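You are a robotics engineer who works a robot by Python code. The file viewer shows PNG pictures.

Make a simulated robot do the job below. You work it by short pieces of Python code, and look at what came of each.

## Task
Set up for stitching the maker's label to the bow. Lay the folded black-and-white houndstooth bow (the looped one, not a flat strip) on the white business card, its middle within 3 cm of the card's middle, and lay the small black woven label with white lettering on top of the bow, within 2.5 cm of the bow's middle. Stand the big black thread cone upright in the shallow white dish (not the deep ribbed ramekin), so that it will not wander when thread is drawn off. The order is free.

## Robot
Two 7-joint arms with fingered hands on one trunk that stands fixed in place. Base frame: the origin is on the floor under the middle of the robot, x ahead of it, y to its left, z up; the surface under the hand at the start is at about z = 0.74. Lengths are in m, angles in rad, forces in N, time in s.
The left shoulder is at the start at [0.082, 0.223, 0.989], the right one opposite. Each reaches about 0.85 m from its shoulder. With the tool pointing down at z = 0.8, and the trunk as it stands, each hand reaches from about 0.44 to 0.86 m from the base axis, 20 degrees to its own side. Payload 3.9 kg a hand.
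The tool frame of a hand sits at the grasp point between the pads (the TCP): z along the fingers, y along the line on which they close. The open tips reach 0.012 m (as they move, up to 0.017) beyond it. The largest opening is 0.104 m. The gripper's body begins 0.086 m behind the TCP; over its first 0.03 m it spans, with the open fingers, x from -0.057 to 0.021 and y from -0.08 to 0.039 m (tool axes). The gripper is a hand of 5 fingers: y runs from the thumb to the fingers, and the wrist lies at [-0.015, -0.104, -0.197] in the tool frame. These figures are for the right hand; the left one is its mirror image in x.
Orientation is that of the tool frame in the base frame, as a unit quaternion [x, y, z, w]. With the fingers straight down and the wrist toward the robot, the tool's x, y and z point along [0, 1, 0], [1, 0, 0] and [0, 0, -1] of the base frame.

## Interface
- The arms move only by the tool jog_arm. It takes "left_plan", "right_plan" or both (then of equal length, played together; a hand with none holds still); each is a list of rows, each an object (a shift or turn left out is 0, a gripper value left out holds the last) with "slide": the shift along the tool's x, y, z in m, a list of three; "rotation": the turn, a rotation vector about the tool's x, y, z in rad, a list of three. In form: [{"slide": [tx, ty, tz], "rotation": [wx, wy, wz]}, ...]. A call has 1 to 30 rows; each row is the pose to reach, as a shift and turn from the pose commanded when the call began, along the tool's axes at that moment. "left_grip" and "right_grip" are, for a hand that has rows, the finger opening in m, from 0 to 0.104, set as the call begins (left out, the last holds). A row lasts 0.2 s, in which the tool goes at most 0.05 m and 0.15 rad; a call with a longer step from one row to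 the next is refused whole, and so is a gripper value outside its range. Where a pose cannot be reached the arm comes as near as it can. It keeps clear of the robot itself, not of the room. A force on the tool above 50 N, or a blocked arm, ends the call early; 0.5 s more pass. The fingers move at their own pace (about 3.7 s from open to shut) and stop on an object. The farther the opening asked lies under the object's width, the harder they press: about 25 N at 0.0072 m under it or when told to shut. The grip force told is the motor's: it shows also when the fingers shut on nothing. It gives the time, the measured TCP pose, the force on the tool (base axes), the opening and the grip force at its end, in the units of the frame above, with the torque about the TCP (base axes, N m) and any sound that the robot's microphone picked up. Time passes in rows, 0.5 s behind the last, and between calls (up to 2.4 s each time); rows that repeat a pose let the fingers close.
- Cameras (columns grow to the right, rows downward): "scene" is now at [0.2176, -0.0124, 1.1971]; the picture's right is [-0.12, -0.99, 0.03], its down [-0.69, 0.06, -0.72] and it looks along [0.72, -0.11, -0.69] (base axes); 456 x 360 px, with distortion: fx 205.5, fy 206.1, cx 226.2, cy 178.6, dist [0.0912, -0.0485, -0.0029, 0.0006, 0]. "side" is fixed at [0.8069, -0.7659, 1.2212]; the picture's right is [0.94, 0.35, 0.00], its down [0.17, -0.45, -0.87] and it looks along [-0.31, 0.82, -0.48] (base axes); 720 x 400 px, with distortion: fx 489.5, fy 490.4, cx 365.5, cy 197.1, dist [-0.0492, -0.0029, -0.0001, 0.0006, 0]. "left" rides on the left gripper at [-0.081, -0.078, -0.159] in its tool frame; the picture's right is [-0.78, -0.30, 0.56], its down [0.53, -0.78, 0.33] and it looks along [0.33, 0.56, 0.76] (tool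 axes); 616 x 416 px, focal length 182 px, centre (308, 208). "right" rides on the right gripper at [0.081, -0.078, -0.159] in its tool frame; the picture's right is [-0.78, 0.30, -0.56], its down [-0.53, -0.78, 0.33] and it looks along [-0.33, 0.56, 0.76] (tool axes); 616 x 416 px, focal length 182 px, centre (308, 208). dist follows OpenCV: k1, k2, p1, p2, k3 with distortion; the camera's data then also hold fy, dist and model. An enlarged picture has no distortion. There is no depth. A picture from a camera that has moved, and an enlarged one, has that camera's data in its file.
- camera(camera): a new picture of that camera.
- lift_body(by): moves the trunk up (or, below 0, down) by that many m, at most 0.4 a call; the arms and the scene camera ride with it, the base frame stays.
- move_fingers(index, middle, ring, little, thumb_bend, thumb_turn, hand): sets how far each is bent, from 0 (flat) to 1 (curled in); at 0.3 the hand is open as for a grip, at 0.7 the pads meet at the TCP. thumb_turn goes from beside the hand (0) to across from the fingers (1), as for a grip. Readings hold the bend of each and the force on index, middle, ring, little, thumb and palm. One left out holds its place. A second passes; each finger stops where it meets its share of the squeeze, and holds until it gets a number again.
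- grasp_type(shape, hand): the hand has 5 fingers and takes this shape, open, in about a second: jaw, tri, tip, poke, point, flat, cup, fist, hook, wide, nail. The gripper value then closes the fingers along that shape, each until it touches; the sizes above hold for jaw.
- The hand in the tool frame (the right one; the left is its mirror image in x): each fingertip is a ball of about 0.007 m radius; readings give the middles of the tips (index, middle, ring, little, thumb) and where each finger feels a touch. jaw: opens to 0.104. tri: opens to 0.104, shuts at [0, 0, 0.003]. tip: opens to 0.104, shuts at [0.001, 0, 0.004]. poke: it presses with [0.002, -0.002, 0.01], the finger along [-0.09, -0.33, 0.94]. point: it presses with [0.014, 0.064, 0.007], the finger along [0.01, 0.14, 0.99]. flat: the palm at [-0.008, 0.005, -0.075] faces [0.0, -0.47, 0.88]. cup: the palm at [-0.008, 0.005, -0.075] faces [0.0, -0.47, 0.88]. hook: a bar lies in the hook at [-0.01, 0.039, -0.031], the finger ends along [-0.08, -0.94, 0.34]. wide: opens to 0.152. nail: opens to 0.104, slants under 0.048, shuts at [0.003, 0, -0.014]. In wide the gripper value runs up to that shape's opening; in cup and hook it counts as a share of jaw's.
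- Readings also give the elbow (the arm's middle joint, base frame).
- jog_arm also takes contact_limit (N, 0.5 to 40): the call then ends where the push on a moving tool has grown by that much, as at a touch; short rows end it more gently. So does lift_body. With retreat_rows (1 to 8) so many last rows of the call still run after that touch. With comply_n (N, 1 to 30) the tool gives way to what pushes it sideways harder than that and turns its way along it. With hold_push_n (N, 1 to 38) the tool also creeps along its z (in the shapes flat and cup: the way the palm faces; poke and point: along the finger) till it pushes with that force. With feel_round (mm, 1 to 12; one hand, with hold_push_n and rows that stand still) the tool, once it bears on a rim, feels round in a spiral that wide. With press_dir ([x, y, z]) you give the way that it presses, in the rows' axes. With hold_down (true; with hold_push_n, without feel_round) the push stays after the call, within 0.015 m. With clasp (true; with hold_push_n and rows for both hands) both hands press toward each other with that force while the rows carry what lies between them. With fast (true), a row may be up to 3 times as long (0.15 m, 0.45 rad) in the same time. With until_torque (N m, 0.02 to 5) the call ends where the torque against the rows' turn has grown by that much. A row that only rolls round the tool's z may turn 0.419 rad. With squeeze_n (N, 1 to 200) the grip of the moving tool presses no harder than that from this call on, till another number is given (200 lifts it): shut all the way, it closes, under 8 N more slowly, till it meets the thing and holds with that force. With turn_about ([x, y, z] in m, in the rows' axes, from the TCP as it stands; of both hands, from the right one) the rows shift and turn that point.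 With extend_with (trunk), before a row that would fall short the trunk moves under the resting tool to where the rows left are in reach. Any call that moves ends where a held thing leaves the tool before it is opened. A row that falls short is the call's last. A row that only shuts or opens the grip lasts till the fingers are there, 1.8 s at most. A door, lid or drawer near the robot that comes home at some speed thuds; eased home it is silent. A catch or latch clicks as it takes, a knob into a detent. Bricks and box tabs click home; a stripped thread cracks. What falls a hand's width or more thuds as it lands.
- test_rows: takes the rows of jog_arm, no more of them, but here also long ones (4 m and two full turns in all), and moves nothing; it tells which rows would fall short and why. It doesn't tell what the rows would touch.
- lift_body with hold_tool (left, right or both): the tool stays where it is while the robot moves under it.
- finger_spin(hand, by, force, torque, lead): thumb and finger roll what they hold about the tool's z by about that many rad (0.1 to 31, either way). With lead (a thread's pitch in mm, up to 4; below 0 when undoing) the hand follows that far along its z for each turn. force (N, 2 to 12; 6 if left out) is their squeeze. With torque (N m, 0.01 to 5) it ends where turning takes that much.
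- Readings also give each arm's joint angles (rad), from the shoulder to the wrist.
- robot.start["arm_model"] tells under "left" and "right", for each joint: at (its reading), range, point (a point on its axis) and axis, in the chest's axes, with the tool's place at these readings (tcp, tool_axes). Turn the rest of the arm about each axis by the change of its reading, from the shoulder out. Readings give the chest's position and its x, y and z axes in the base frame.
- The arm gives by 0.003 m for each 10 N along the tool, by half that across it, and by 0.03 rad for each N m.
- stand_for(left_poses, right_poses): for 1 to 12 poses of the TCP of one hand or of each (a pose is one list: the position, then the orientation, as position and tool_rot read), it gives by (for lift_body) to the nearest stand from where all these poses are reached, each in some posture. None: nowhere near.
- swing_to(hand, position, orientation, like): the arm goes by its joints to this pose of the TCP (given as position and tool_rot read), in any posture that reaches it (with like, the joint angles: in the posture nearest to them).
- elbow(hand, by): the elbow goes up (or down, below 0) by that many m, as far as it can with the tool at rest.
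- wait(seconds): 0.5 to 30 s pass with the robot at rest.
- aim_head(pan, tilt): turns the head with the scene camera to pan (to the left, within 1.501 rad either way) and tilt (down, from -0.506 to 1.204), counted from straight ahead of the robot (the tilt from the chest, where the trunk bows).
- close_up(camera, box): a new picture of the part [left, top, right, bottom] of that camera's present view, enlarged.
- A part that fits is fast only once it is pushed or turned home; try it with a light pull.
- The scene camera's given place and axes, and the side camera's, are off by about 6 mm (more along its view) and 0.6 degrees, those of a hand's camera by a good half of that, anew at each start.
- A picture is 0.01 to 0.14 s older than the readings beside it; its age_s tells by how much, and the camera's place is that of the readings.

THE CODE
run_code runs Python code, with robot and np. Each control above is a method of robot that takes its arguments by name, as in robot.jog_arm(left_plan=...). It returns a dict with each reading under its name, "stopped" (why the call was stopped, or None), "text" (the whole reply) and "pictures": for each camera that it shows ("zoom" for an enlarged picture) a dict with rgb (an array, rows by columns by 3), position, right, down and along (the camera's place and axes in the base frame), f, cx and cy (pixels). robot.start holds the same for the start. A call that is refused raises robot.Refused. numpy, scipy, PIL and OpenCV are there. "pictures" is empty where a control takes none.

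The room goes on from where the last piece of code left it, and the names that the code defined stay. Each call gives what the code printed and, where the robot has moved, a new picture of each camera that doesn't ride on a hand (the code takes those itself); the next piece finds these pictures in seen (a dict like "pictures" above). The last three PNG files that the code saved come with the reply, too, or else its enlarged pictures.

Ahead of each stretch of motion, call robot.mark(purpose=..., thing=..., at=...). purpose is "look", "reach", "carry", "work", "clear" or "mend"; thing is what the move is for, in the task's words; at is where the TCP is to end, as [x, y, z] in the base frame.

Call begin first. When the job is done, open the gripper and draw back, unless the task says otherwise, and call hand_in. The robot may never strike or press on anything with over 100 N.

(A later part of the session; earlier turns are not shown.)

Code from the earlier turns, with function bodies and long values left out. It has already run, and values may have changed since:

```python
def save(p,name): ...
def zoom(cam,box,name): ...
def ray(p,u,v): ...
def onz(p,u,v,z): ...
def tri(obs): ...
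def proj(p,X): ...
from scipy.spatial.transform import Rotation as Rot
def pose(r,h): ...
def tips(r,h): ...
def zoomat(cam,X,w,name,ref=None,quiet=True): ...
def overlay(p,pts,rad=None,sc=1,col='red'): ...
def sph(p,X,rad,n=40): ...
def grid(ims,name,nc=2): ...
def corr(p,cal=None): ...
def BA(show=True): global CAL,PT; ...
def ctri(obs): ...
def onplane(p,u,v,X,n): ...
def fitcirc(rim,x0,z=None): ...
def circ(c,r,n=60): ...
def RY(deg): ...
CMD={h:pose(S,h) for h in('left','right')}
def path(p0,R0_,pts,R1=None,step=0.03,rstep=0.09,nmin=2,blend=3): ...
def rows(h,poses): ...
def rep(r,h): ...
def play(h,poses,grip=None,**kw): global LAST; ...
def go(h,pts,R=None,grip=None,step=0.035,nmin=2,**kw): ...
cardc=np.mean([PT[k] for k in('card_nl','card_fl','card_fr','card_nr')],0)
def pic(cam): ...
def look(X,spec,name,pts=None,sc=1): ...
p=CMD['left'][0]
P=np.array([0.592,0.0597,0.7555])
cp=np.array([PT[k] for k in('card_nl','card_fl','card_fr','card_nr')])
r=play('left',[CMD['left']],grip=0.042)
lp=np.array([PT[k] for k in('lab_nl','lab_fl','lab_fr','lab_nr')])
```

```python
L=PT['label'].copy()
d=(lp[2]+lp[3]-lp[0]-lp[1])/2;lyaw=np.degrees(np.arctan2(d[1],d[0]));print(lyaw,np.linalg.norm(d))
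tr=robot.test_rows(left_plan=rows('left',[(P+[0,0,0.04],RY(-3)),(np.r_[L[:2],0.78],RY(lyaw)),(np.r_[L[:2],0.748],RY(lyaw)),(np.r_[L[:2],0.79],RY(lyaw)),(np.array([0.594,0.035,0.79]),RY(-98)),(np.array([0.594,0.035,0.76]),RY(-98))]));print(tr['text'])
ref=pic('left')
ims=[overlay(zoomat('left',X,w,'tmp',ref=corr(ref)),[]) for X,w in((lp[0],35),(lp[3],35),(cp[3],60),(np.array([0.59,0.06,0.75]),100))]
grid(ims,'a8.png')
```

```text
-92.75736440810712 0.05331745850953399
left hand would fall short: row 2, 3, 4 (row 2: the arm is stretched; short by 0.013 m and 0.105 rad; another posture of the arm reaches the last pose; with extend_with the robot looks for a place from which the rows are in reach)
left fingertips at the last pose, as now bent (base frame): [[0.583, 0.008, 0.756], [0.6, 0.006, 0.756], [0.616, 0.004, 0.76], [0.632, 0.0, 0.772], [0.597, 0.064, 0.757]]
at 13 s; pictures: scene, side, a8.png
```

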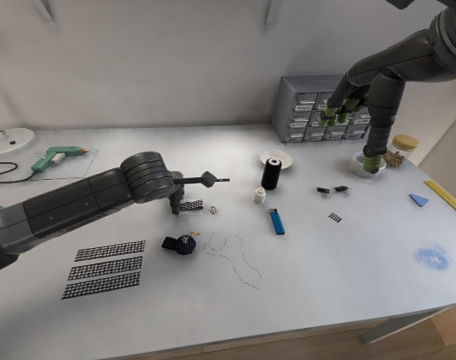

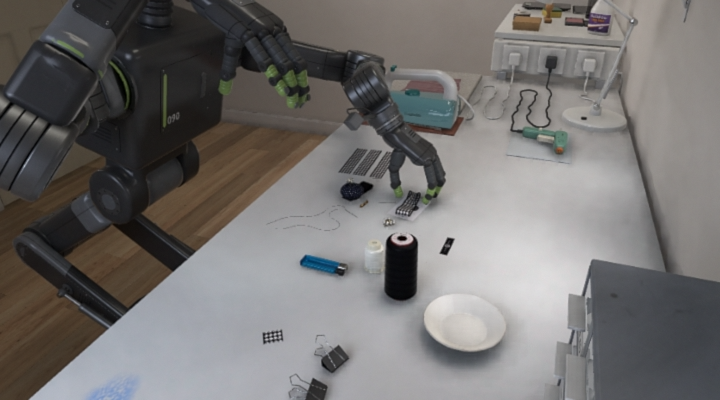

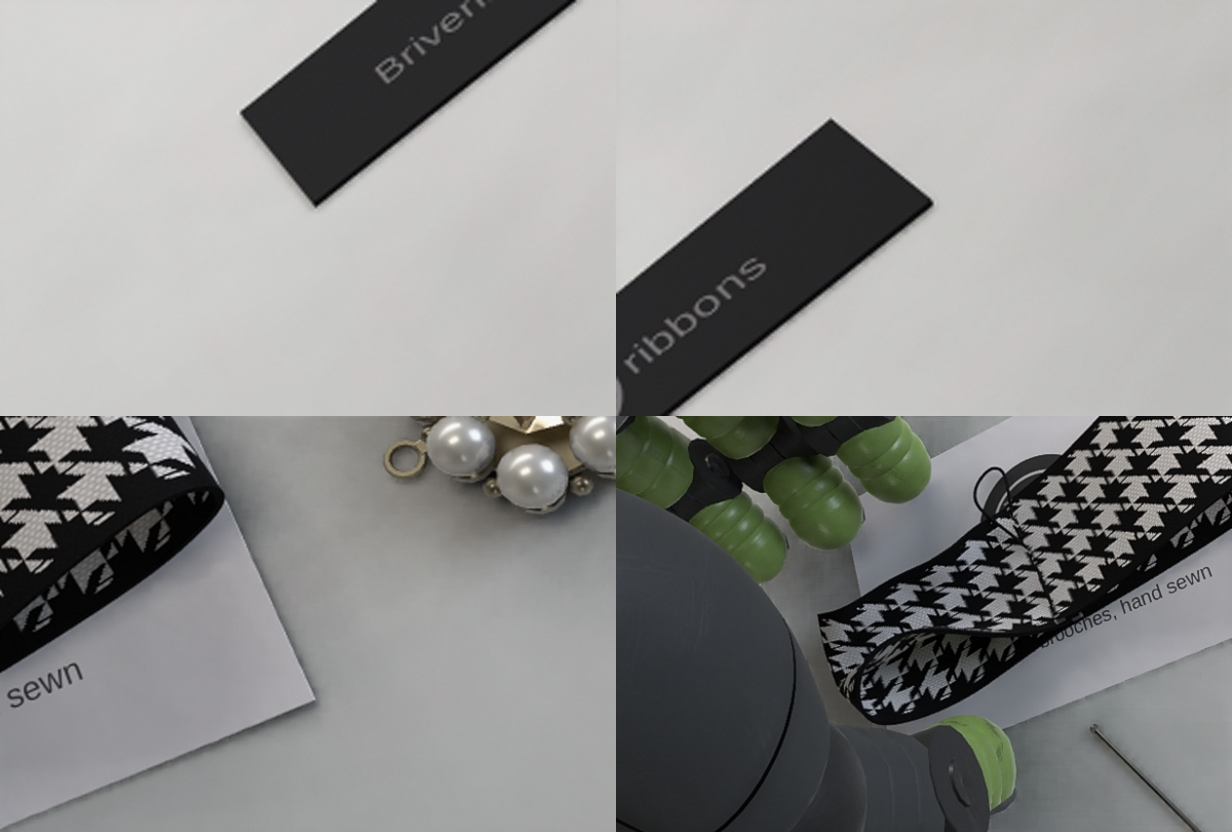

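```python
def RL(yaw,lean): return RY(yaw)@Rot.from_euler('y',lean,degrees=True).as_matrix()
print(RL(lyaw,12))
for lean in (8,12,16):
    tr=robot.test_rows(left_plan=rows('left',[(P+[0,0,0.04],RY(-3)),(np.r_[L[:2],0.78],RL(lyaw,lean)),(np.r_[L[:2],0.745],RL(lyaw,lean)),(np.r_[L[:2],0.79],RL(lyaw,lean)),(np.array([0.594,0.035,0.79]),RL(-98,lean)),(np.array([0.594,0.035,0.76]),RL(-98,lean))]));print(lean,tr['text'])
print(robot.stand_for(left_poses=[np.r_[L[:2],0.748,Rot.from_matrix(RY(lyaw)).as_quat()].tolist()])['text'])
```

```text
[[ 0.977  -0.0481  0.2077]
 [-0.0471 -0.9988 -0.01  ]
 [ 0.2079  0.     -0.9781]]
8 every row is in reach
left fingertips at the last pose, as now bent (base frame): [[0.584, 0.008, 0.755], [0.601, 0.006, 0.758], [0.616, 0.004, 0.764], [0.63, 0.0, 0.778], [0.598, 0.064, 0.757]]
12 every row is in reach
left fingertips at the last pose, as now bent (base frame): [[0.584, 0.008, 0.755], [0.601, 0.006, 0.759], [0.615, 0.004, 0.766], [0.628, 0.0, 0.781], [0.598, 0.064, 0.757]]
16 every row is in reach
left fingertips at the last pose, as now bent (base frame): [[0.585, 0.008, 0.755], [0.601, 0.006, 0.759], [0.615, 0.004, 0.768], [0.627, 0.0, 0.784], [0.598, 0.064, 0.757]]
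by: None
at 13 s; pictures: scene, side
```

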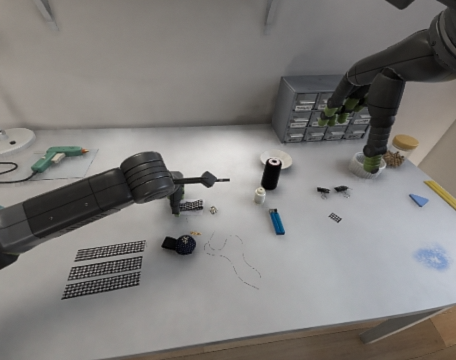

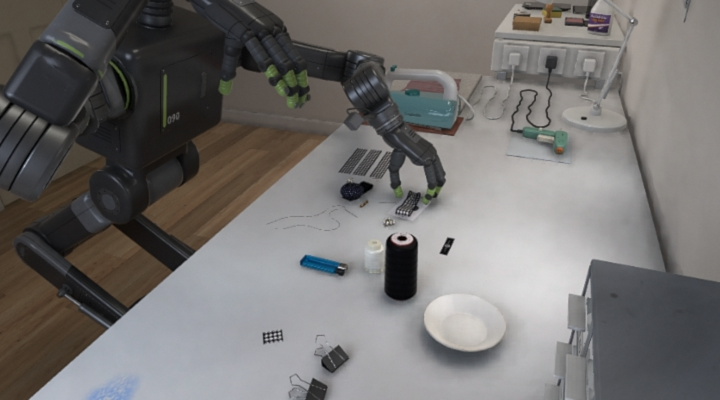

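```python
robot.mark(purpose='clear',thing='houndstooth bow',at=(P+[0,0,0.045]).tolist())
r=go('left',[P+[0,0,0.045]],step=0.02)
robot.mark(purpose='reach',thing='black woven label',at=[float(L[0]),float(L[1]),0.751])
r=robot.grasp_type(shape='tip',hand='left');rep(r,'left')
RLab=RL(lyaw,11)
r=play('left',path(*CMD['left'],[[L[0],L[1],0.805],[L[0],L[1],0.768]],RLab,rstep=0.135),grip=0.024)
print(r['left_fingertips'],tips(r,'left'),r['left_elbow'],r['chest position'],r['left_joint angles'])
look(L+[0,0,0.012],[('left',150),('side',90),('scene',60),('right',70)],'b1',pts=np.vstack([lp,tips(r,'left')]))
look(cardc+[0,0.0,0.008],[('left',190),('side',90),('scene',55),('right',80)],'b2')
```

```text
t 14.3 stopped None pos [0.5919 0.0602 0.8001] rot [-0.08 -0.08 -2.92] F [0.1, 0.7, -0.2] gap 0.0408 gripF 0.2 [0.0, 0.0, 0.1, 0.0, 0.0, 0.0]
t 15.2 stopped None pos [0.5918 0.0603 0.8003] rot [ 0.   -0.16 -2.92] F [-0.8, 0.5, 0.2] gap 0.1023 gripF 0.0 [0.0, 0.0, 0.0, 0.0, 0.1, 0.1]
t 19.5 stopped None pos [ 0.6888 -0.0679  0.7675] rot [  8.35  -8.89 -92.46] F [-0.9, -0.7, 1.4] gap 0.0242 gripF 0.1 [0.0, 0.0, 0.0, 0.0, 0.0, 0.0]
[[0.0001, 0.0187, 0.0037], [0.0091, -0.0037, -0.0467], [0.0256, -0.0072, -0.0547], [0.0368, -0.008, -0.0617], [-0.0004, -0.0204, 0.0028]] [[ 0.6887 -0.0866  0.7639]
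 [ 0.6891 -0.0641  0.8151]
 [ 0.7039 -0.0613  0.826 ]
 [ 0.7136 -0.061   0.835 ]
 [ 0.6899 -0.0475  0.7646]] [0.4069, 0.1903, 0.9502] [0.0461, -0.0032, 0.9984] [1.684, -0.045, -1.201, 0.581, 1.672, -1.187, -1.178]
at 20 s; pictures: scene, side, b1.png, b2.png
```

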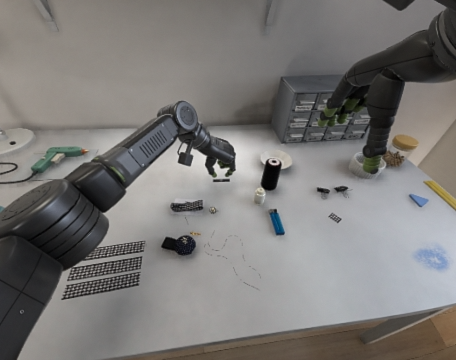

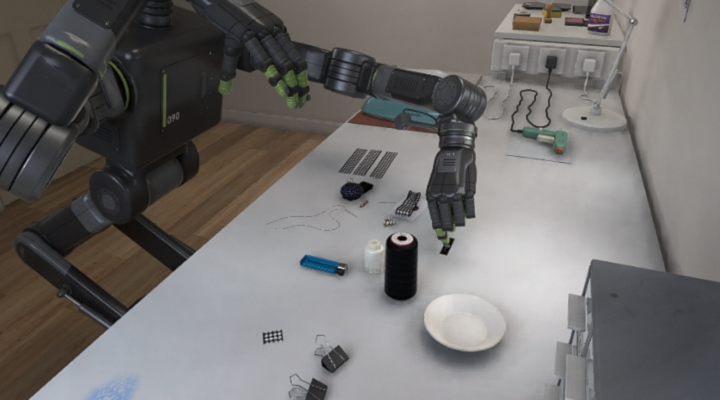

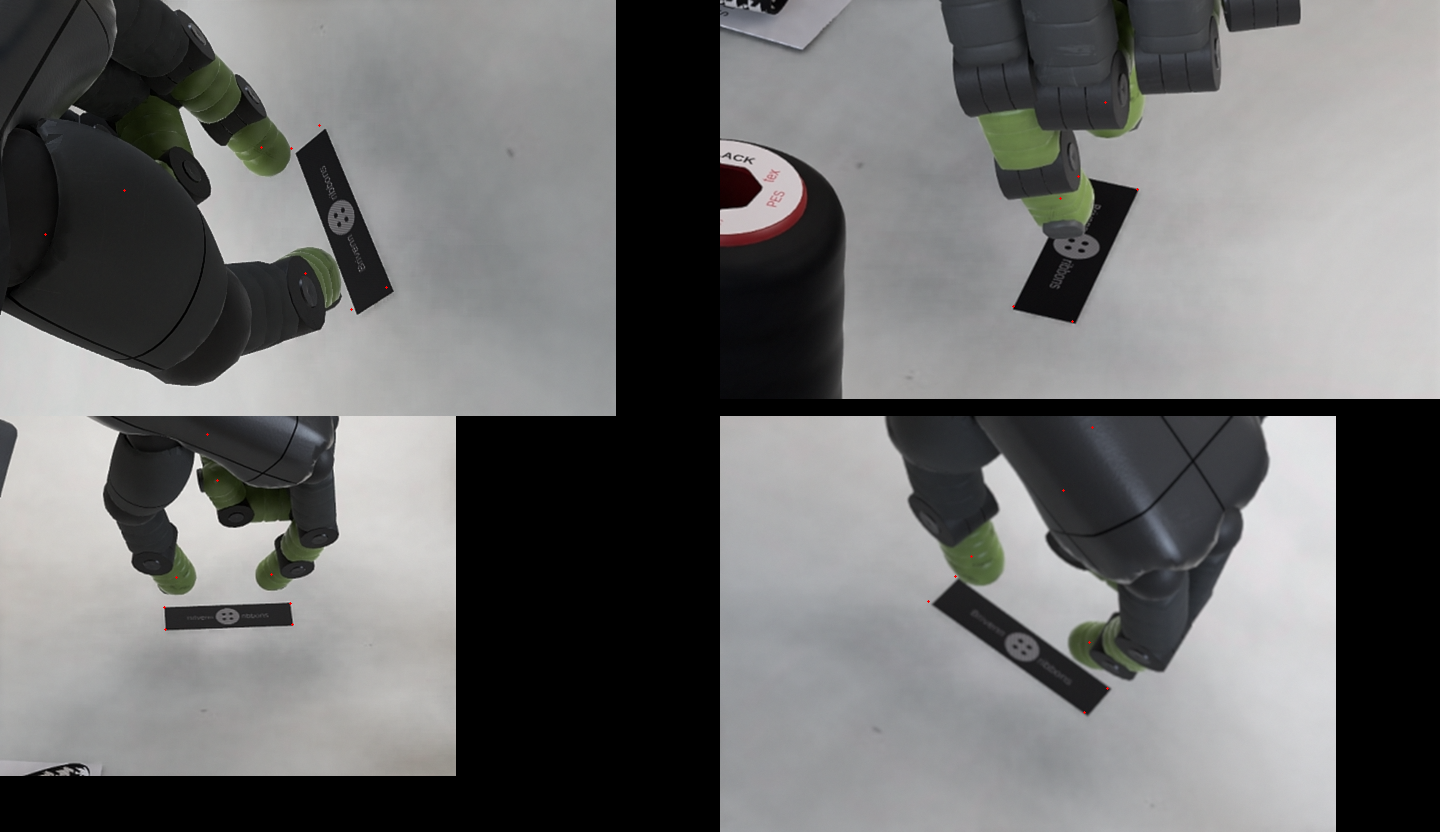

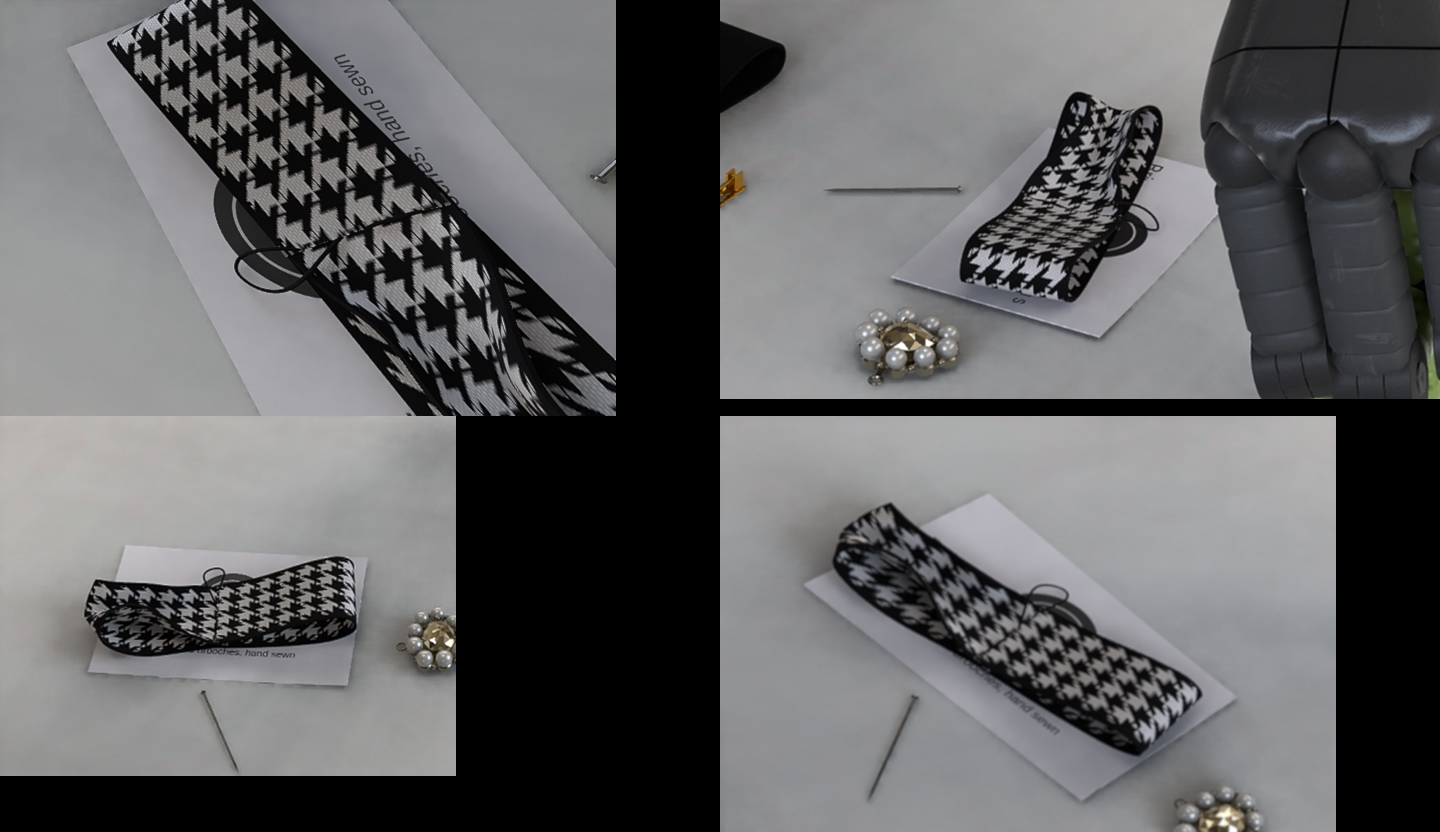

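```python
p=CMD['left'][0]
r=go('left',[[p[0],p[1]-0.001,0.749]],step=0.004,contact_limit=2.5)
print(r['text'][:900]);print(tips(r,'left')[[0,4]])
look(L+[0,0,0.008],[('left',130),('side',70),('scene',40),('right',50)],'b3')
```

```text
t 21.6 stopped stopped in row 7 (left hand): the force on the tool changed by as much as was asked; the commanded pose now lies on the row's line, as far along as the tool got pos [ 0.6895 -0.0695  0.7523] rot [  8.35  -8.89 -92.46] F [0.1, -0.6, 1.6] gap 0.0242 gripF 0.1 [0.9, 0.0, 0.1, 0.1, 0.3, 0.0]
time_s: 21.6
left_position: [0.6895, -0.0695, 0.7523]
left_tool_rot: [0.995, -0.024, 0.095, 0.003]
left_force: [0.1, -0.6, 1.6]
left_wrist_torque: [0.01, -0.03, 0.03]
left_finger_gap: 0.0242
left_finger_force: 0.1
left_shape: tip
left_bend: [0.6, 0.93, 0.95, 0.96, 0.61, 1.0]
left_finger forces: [0.9, 0.0, 0.1, 0.1, 0.3, 0.0]
left_fingertips: [[0.0001, 0.0187, 0.0037], [0.0091, -0.0037, -0.0467], [0.0256, -0.0072, -0.0547], [0.0368, -0.008, -0.0617], [-0.0004, -0.0204, 0.0028]]
left_touch: [[-0.0031, 0.0208, 0.0125], -, -, -, -]
left_joint angles: [1.717, -0.037, -1.415, 0.567, 1.887, -1.103, -1.213]
left_elbow: [0.4078, 0.1903, 0.9572]
right_position: [0.4556, -0.2222, 1.0322]
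right_tool_rot: [0.707, 0.707, 0.001, -0.002]
right_force: [-1.1, 0.1, -0.2]
right_wrist_torque: [0.03, 0.0, -0.03]
right_finger_gap: 0.1038
right_finger_force: 0.2
right_shape: jaw
right_bend: [0.3, 0.3, 0.3, 0.3,
[[ 0.6894 -0.0882  0.7487]
 [ 0.6906 -0.0491  0.7494]]
at 22 s; pictures: scene, side, b3.png
```

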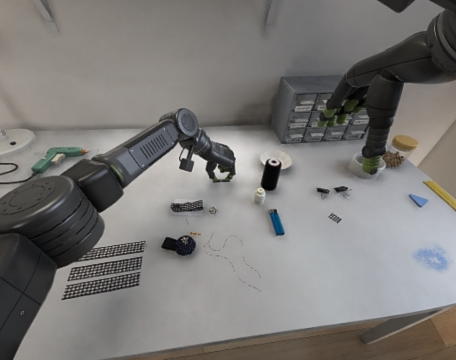

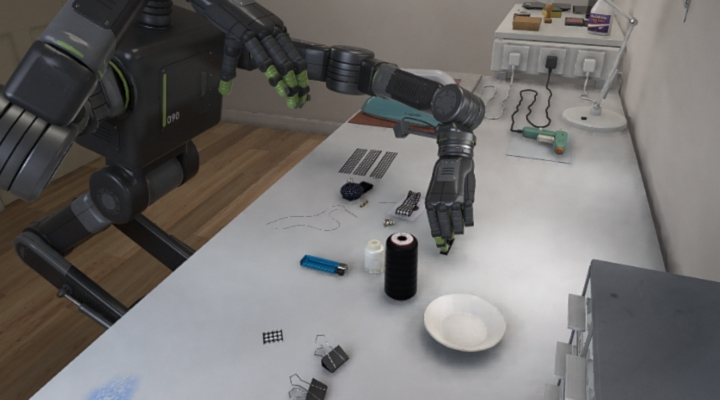

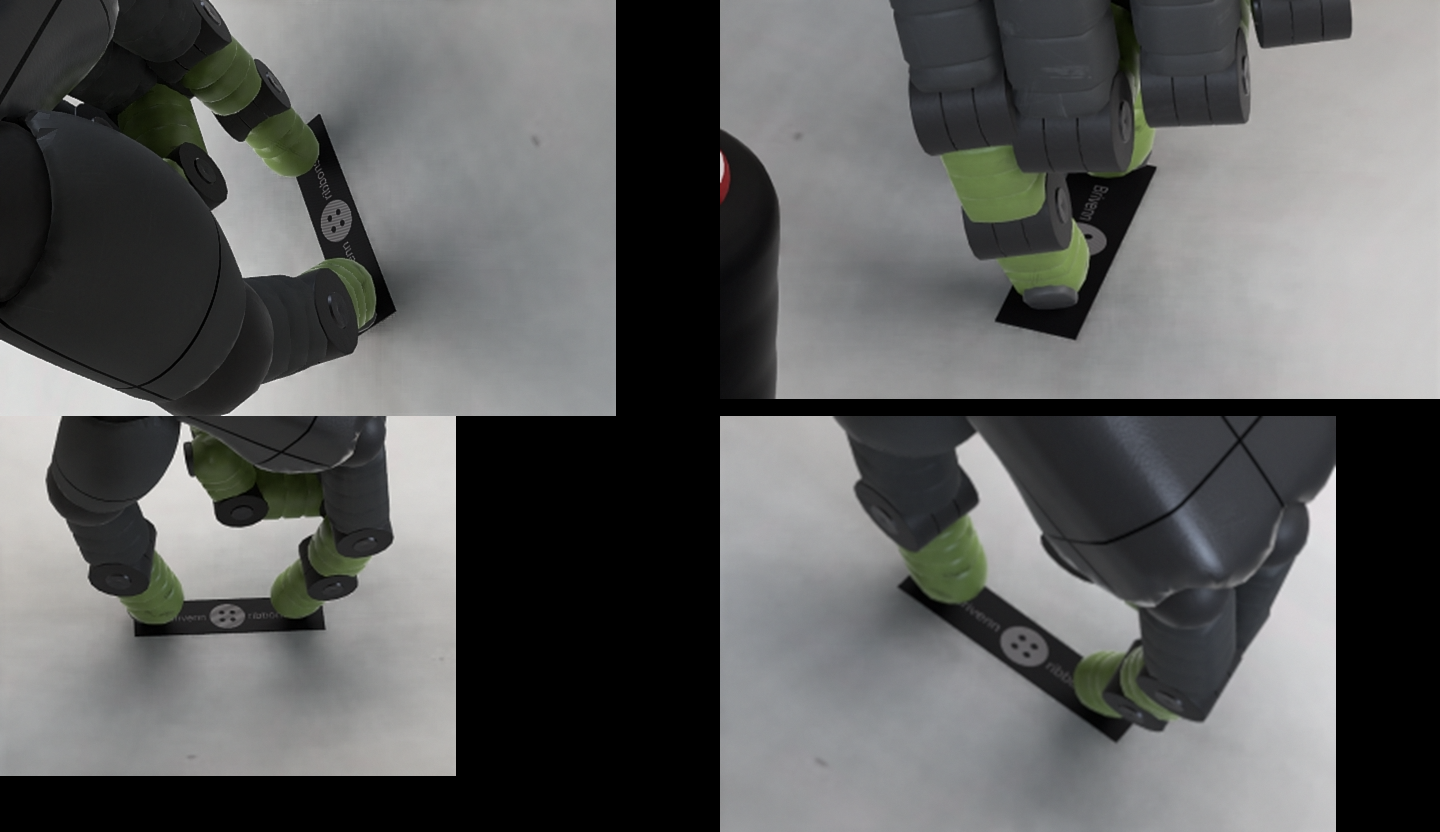

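```python
robot.mark(purpose='work',thing='black woven label',at=r['left_position'])
down=(CMD['left'][1].T@np.array([0,0,-1.])).tolist()
r=play('left',[CMD['left']]*2,hold_push_n=3,press_dir=down)
r=play('left',[CMD['left']],grip=0.0,squeeze_n=8,hold_push_n=3,press_dir=down)
print(r['text'][:900]);print(tips(r,'left')[[0,4]])
look(L+[0,0,0.008],[('left',130),('side',70),('scene',40),('right',50)],'b4')
```

```text
t 22.3 stopped None pos [ 0.6898 -0.0695  0.7523] rot [  8.25  -8.98 -92.34] F [-1.0, 0.1, 3.2] gap 0.024 gripF 0.0 [1.3, 0.1, 0.0, 0.0, 1.2, 0.0]
t 23.8 stopped None pos [ 0.6876 -0.0692  0.7535] rot [  8.35  -8.89 -92.46] F [-1.1, 0.4, 4.2] gap 0.0 gripF 8.1 [0.1, 0.0, 0.0, 0.1, 6.6, 0.0]
time_s: 23.8
left_position: [0.6876, -0.0692, 0.7535]
left_tool_rot: [0.995, -0.024, 0.095, 0.003]
left_force: [-1.1, 0.4, 4.2]
left_wrist_torque: [0.03, 0.0, 0.03]
left_finger_gap: 0.0
left_finger_force: 8.1
left_shape: tip
left_bend: [0.69, 0.93, 0.95, 0.96, 0.7, 1.0]
left_finger forces: [0.1, 0.0, 0.0, 0.1, 6.6, 0.0]
left_fingertips: [[-0.0007, 0.0053, 0.0039], [0.0091, -0.0037, -0.0467], [0.0256, -0.0072, -0.0547], [0.0368, -0.008, -0.0617], [-0.0001, -0.006, 0.004]]
left_touch: [-, -, -, -, [-0.0013, -0.0056, 0.009]]
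left_joint angles: [1.717, -0.037, -1.414, 0.564, 1.885, -1.105, -1.213]
left_elbow: [0.4085, 0.1887, 0.9576]
right_position: [0.4552, -0.2219, 1.0326]
right_tool_rot: [0.707, 0.707, 0.001, -0.002]
right_force: [0.2, -0.2, -0.1]
right_wrist_torque: [-0.01, 0.04, 0.0]
right_finger_gap: 0.1038
right_finger_force: 0.0
right_shape: jaw
right_bend: [0.3, 0.3, 0.3, 0.3, 0.3, 
[[ 0.6874 -0.0745  0.7495]
 [ 0.6885 -0.0632  0.7495]]
at 24 s; pictures: scene, side, b4.png
```

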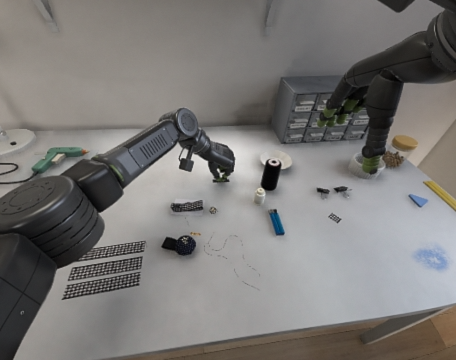

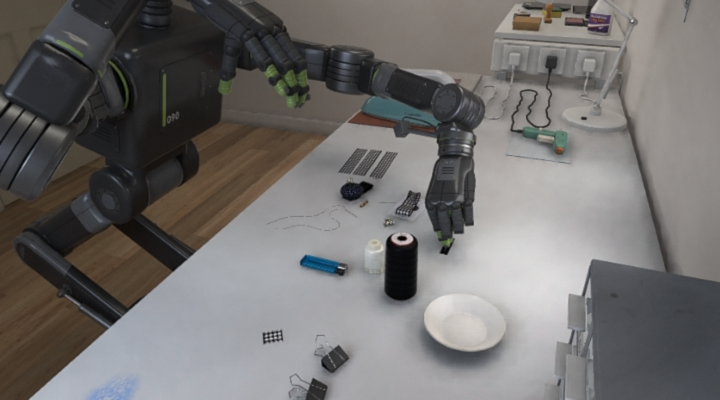

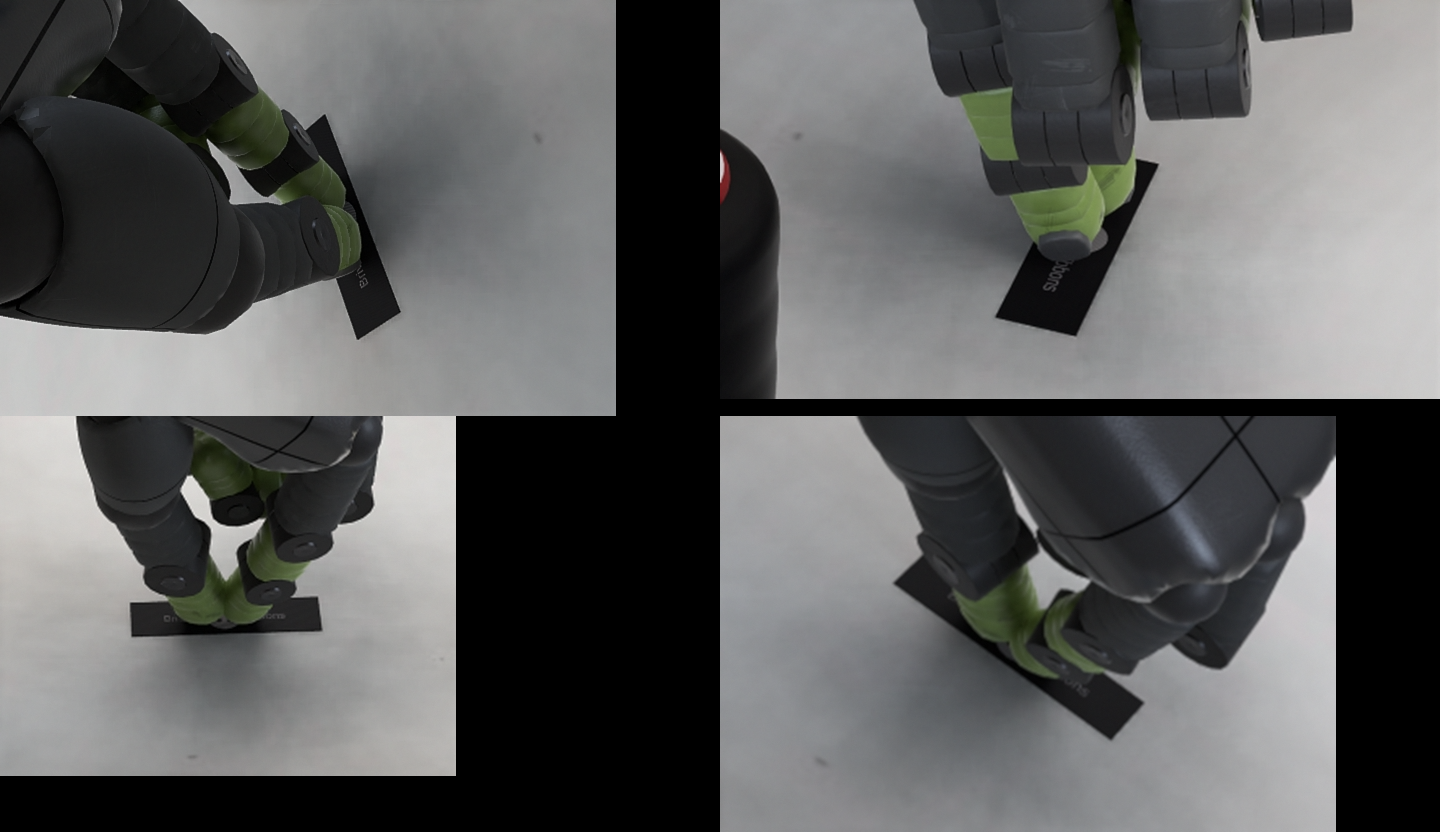

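```python
robot.mark(purpose='mend',thing='black woven label',at=[float(L[0]),float(L[1]),0.76])
p=CMD['left'][0]
r=go('left',[p+[0,0,0.028]],step=0.014)
r=robot.grasp_type(shape='nail',hand='left');rep(r,'left');print(r['left_fingertips'])
CMD['left']=pose(r,'left')
r=play('left',path(*CMD['left'],[[L[0],L[1]+0.003,0.762]],RY(lyaw+90),rstep=0.14),grip=0.024)
print(r['left_fingertips'],tips(r,'left'),r['left_elbow'],r['chest position'],r['left_joint angles'])
look(L+[0,0,0.018],[('left',150),('side',90),('scene',60),('right',70)],'b5',pts=np.vstack([lp,tips(r,'left')]))
```

```text
t 25.1 stopped None pos [ 0.6892 -0.0688  0.778 ] rot [  8.35  -8.89 -92.46] F [-0.1, -0.7, 0.1] gap 0.0 gripF 2.6 [0.0, 0.1, 0.0, 0.0, 0.0, 0.0]
t 26.0 stopped None pos [ 0.6889 -0.0682  0.7798] rot [  8.35  -8.89 -92.46] F [-0.3, 0.3, -0.7] gap 0.0929 gripF 0.1 [0.1, 0.0, 0.0, 0.0, 0.1, 0.0]
[[0.0, 0.0546, 0.0045], [0.0094, -0.0046, -0.0475], [0.0256, -0.0083, -0.0571], [0.0359, -0.009, -0.0641], [0.0, -0.0565, 0.0012]]
t 29.8 stopped None pos [ 0.6901 -0.067   0.7639] rot [ 0.24 -0.08 -2.59] F [-0.5, -0.1, 0.0] gap 0.0242 gripF 0.0 [0.0, 0.0, 0.0, 0.0, 0.0, 0.0]
[[-0.0029, 0.0195, -0.0141], [0.0089, -0.0038, -0.0468], [0.0251, -0.007, -0.0551], [0.0371, -0.008, -0.0603], [-0.0021, -0.0194, -0.0139]] [[ 0.7094 -0.0708  0.778 ]
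 [ 0.6866 -0.0581  0.8107]
 [ 0.6842 -0.0418  0.8191]
 [ 0.6837 -0.0298  0.8243]
 [ 0.6706 -0.0683  0.7778]] [0.4094, 0.1976, 1.0147] [0.0473, -0.0012, 0.9986] [1.923, -0.023, -1.848, 1.026, 1.196, -1.065, 1.178]
at 30 s; pictures: scene, side, b5.png
```

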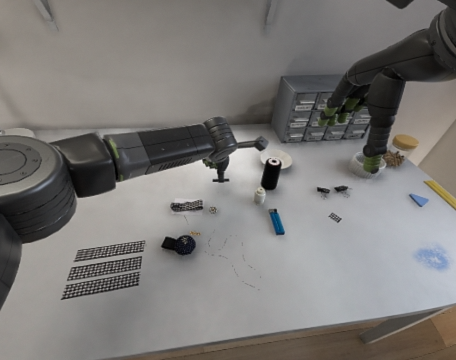

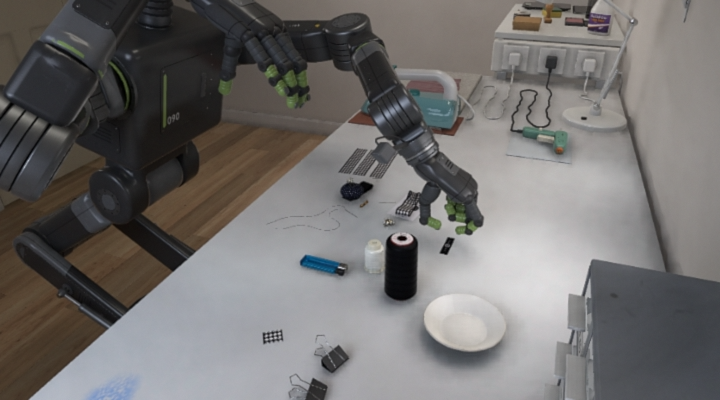

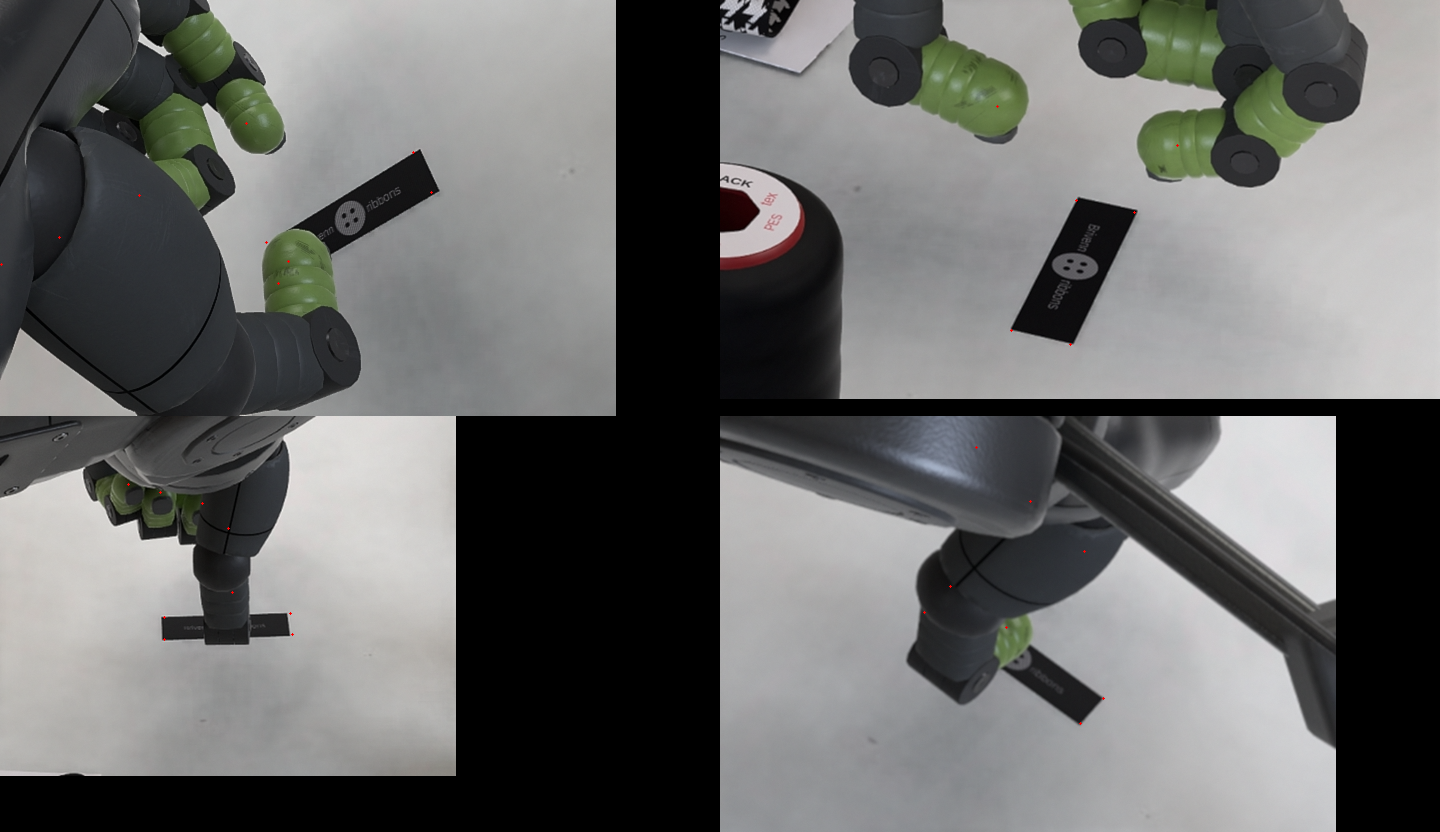

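```python
robot.mark(purpose='reach',thing='black woven label',at=[float(L[0]),float(L[1]+0.003),0.734])
CMD['left']=(pose(r,'left')[0],CMD['left'][1])
r=go('left',[[0.6897,-0.0662,0.738]],step=0.008,contact_limit=3)
r=play('left',[CMD['left']]*5,hold_push_n=3)
print(r['text'][:900]);print(tips(r,'left')[[0,4]])
look(L+[0,0,0.006],[('left',130),('side',70),('scene',40),('right',50)],'b6')
```

```text
t 31.3 stopped None pos [ 0.6889 -0.0659  0.7359] rot [ 0.16  0.   -2.75] F [-0.4, 0.8, -0.1] gap 0.0242 gripF 0.0 [0.0, 0.1, 0.1, 0.1, 0.0, 0.0]
t 32.6 stopped None pos [ 0.6881 -0.0663  0.7333] rot [ 0.16 -0.16 -2.75] F [0.0, -0.2, 2.1] gap 0.0252 gripF 0.2 [2.0, 0.1, 0.0, 0.0, 0.7, 0.0]
time_s: 32.6
left_position: [0.6881, -0.0663, 0.7333]
left_tool_rot: [0.724, 0.69, 0.002, 0.0]
left_force: [0.0, -0.2, 2.1]
left_mean force: [-0.11, 0.08, 0.65]
left_wrist_torque: [-0.04, 0.0, 0.0]
left_finger_gap: 0.0252
left_finger_force: 0.2
left_shape: nail
left_bend: [0.72, 0.93, 0.95, 0.96, 0.5, 1.0]
left_finger forces: [2.0, 0.1, 0.0, 0.0, 0.7, 0.0]
left_fingertips: [[-0.0031, 0.0192, -0.0148], [0.0089, -0.0038, -0.0468], [0.0251, -0.007, -0.0551], [0.0371, -0.008, -0.0603], [-0.0021, -0.0194, -0.0139]]
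left_touch: [[-0.0057, 0.0145, -0.0084], -, -, -, [-0.0019, -0.02, -0.0078]]
left_joint angles: [1.843, -0.017, -1.82, 1.016, 1.107, -1.051, 1.192]
left_elbow: [0.4112, 0.1955, 0.9906]
right_position: [0.4553, -0.2222, 1.0325]
right_tool_rot: [0.707, 0.707, 0.001, -0.002]
right_force: [-0.3, -0.7, -0.2]
right_mean force: [-0.03, 0.17, 0.05]
right_wrist_torque: [-0.02, 0.0, -0.02]
r
[[ 0.7071 -0.0704  0.7481]
 [ 0.6686 -0.0675  0.7471]]
at 33 s; pictures: scene, side, b6.png
```

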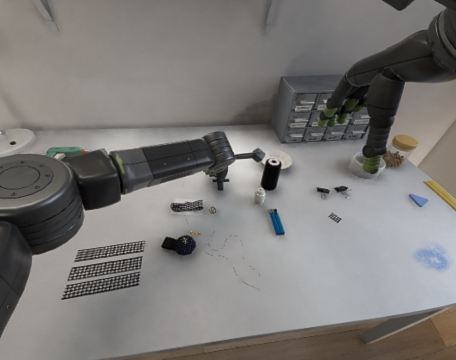

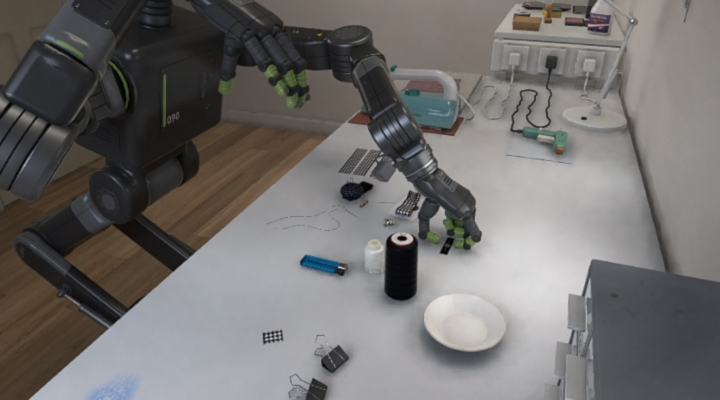

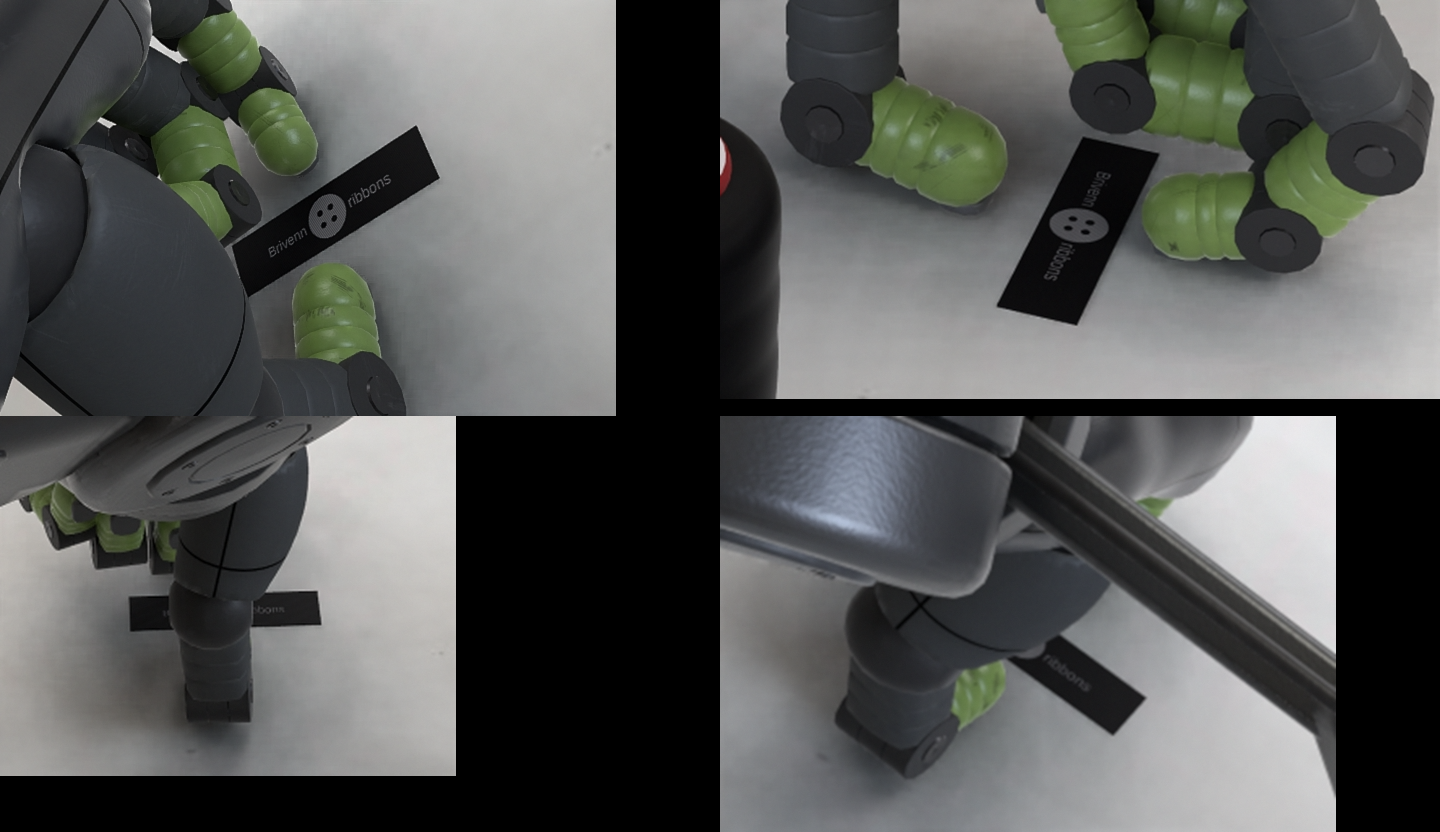

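```python
r=play('left',[CMD['left']],grip=0.0,squeeze_n=5,hold_push_n=3)
print(r['text'][:900]);print(tips(r,'left')[[0,4]])
look(L+[0,0,0.006],[('left',110),('side',60),('scene',40),('right',50)],'b7')
```

```text
t 35.5 stopped None pos [ 0.6885 -0.0654  0.7337] rot [ 0.16  0.   -2.75] F [-0.4, 0.1, 0.9] gap 0.0 gripF 5.0 [0.0, 0.0, 0.1, 0.0, 0.0, 0.0]
time_s: 35.5
left_position: [0.6885, -0.0654, 0.7337]
left_tool_rot: [0.724, 0.69, 0.001, -0.001]
left_force: [-0.4, 0.1, 0.9]
left_wrist_torque: [0.0, 0.02, 0.0]
left_finger_gap: 0.0
left_finger_force: 5.0
left_shape: nail
left_bend: [0.76, 0.96, 0.98, 0.99, 0.53, 1.0]
left_finger forces: [0.0, 0.0, 0.1, 0.0, 0.0, 0.0]
left_fingertips: [[-0.0041, 0.0044, -0.0144], [0.0085, -0.004, -0.0512], [0.0247, -0.0072, -0.0603], [0.0361, -0.008, -0.0652], [-0.0021, -0.0055, -0.015]]
left_joint angles: [1.845, -0.017, -1.817, 1.016, 1.11, -1.054, 1.189]
left_elbow: [0.4112, 0.1955, 0.9906]
right_position: [0.4556, -0.2222, 1.0324]
right_tool_rot: [0.707, 0.707, 0.001, -0.002]
right_force: [-0.1, 0.1, -0.2]
right_wrist_torque: [-0.01, 0.02, 0.0]
right_finger_gap: 0.1038
right_finger_force: 0.1
right_shape: jaw
right_bend: [0.3, 0.3, 0.3, 0.3, 0.3, 0.97]
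right_finger forces: [0.0, 0.0, 0.1, 0.0, 0.0,
[[ 0.6927 -0.0697  0.7481]
 [ 0.6829 -0.0673  0.7487]]
at 36 s; pictures: scene, side, b7.png
```

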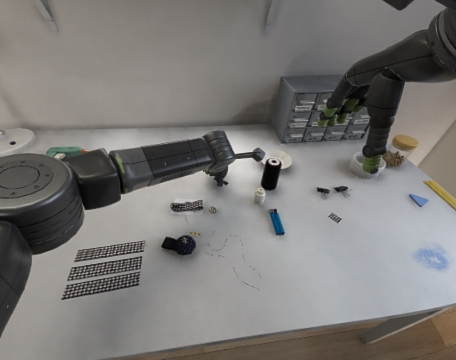

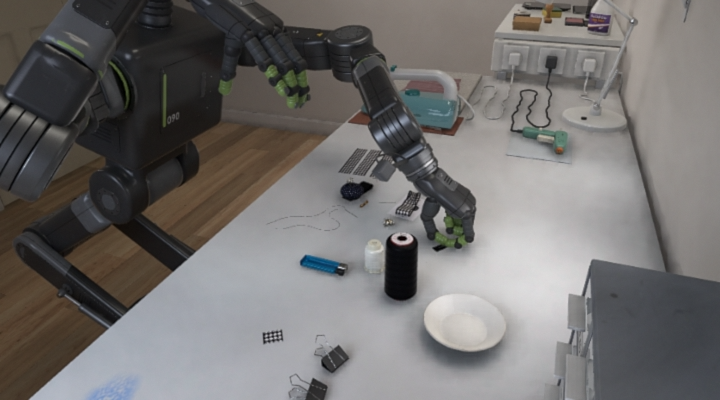

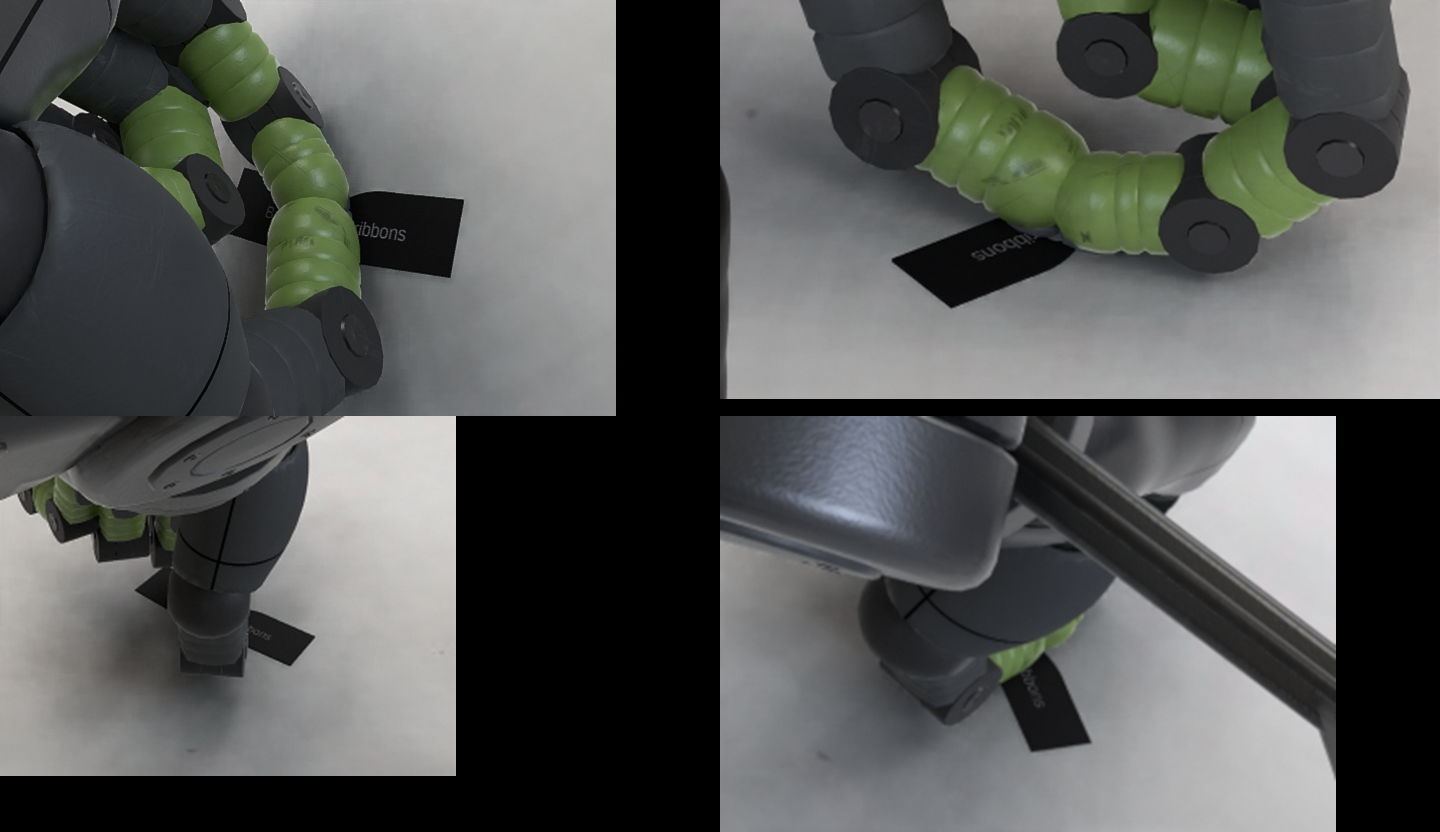

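```python
robot.mark(purpose='carry',thing='black woven label',at=[0.594,0.038,0.75])
p,R=CMD['left']
r=play('left',[(p+[0,0,dz],R) for dz in(0.004,0.011,0.019,0.026)])
look(L+[0,0,0.016],[('left',130),('side',70),('scene',45),('right',55)],'b8')
```

```text
t 36.9 stopped None pos [ 0.6875 -0.0659  0.7594] rot [ 0.16  0.   -2.75] F [0.1, 0.3, 0.1] gap 0.0 gripF 2.9 [0.1, 0.0, 0.0, 0.0, 0.0, 0.0]
at 37 s; pictures: scene, side, b8.png
```

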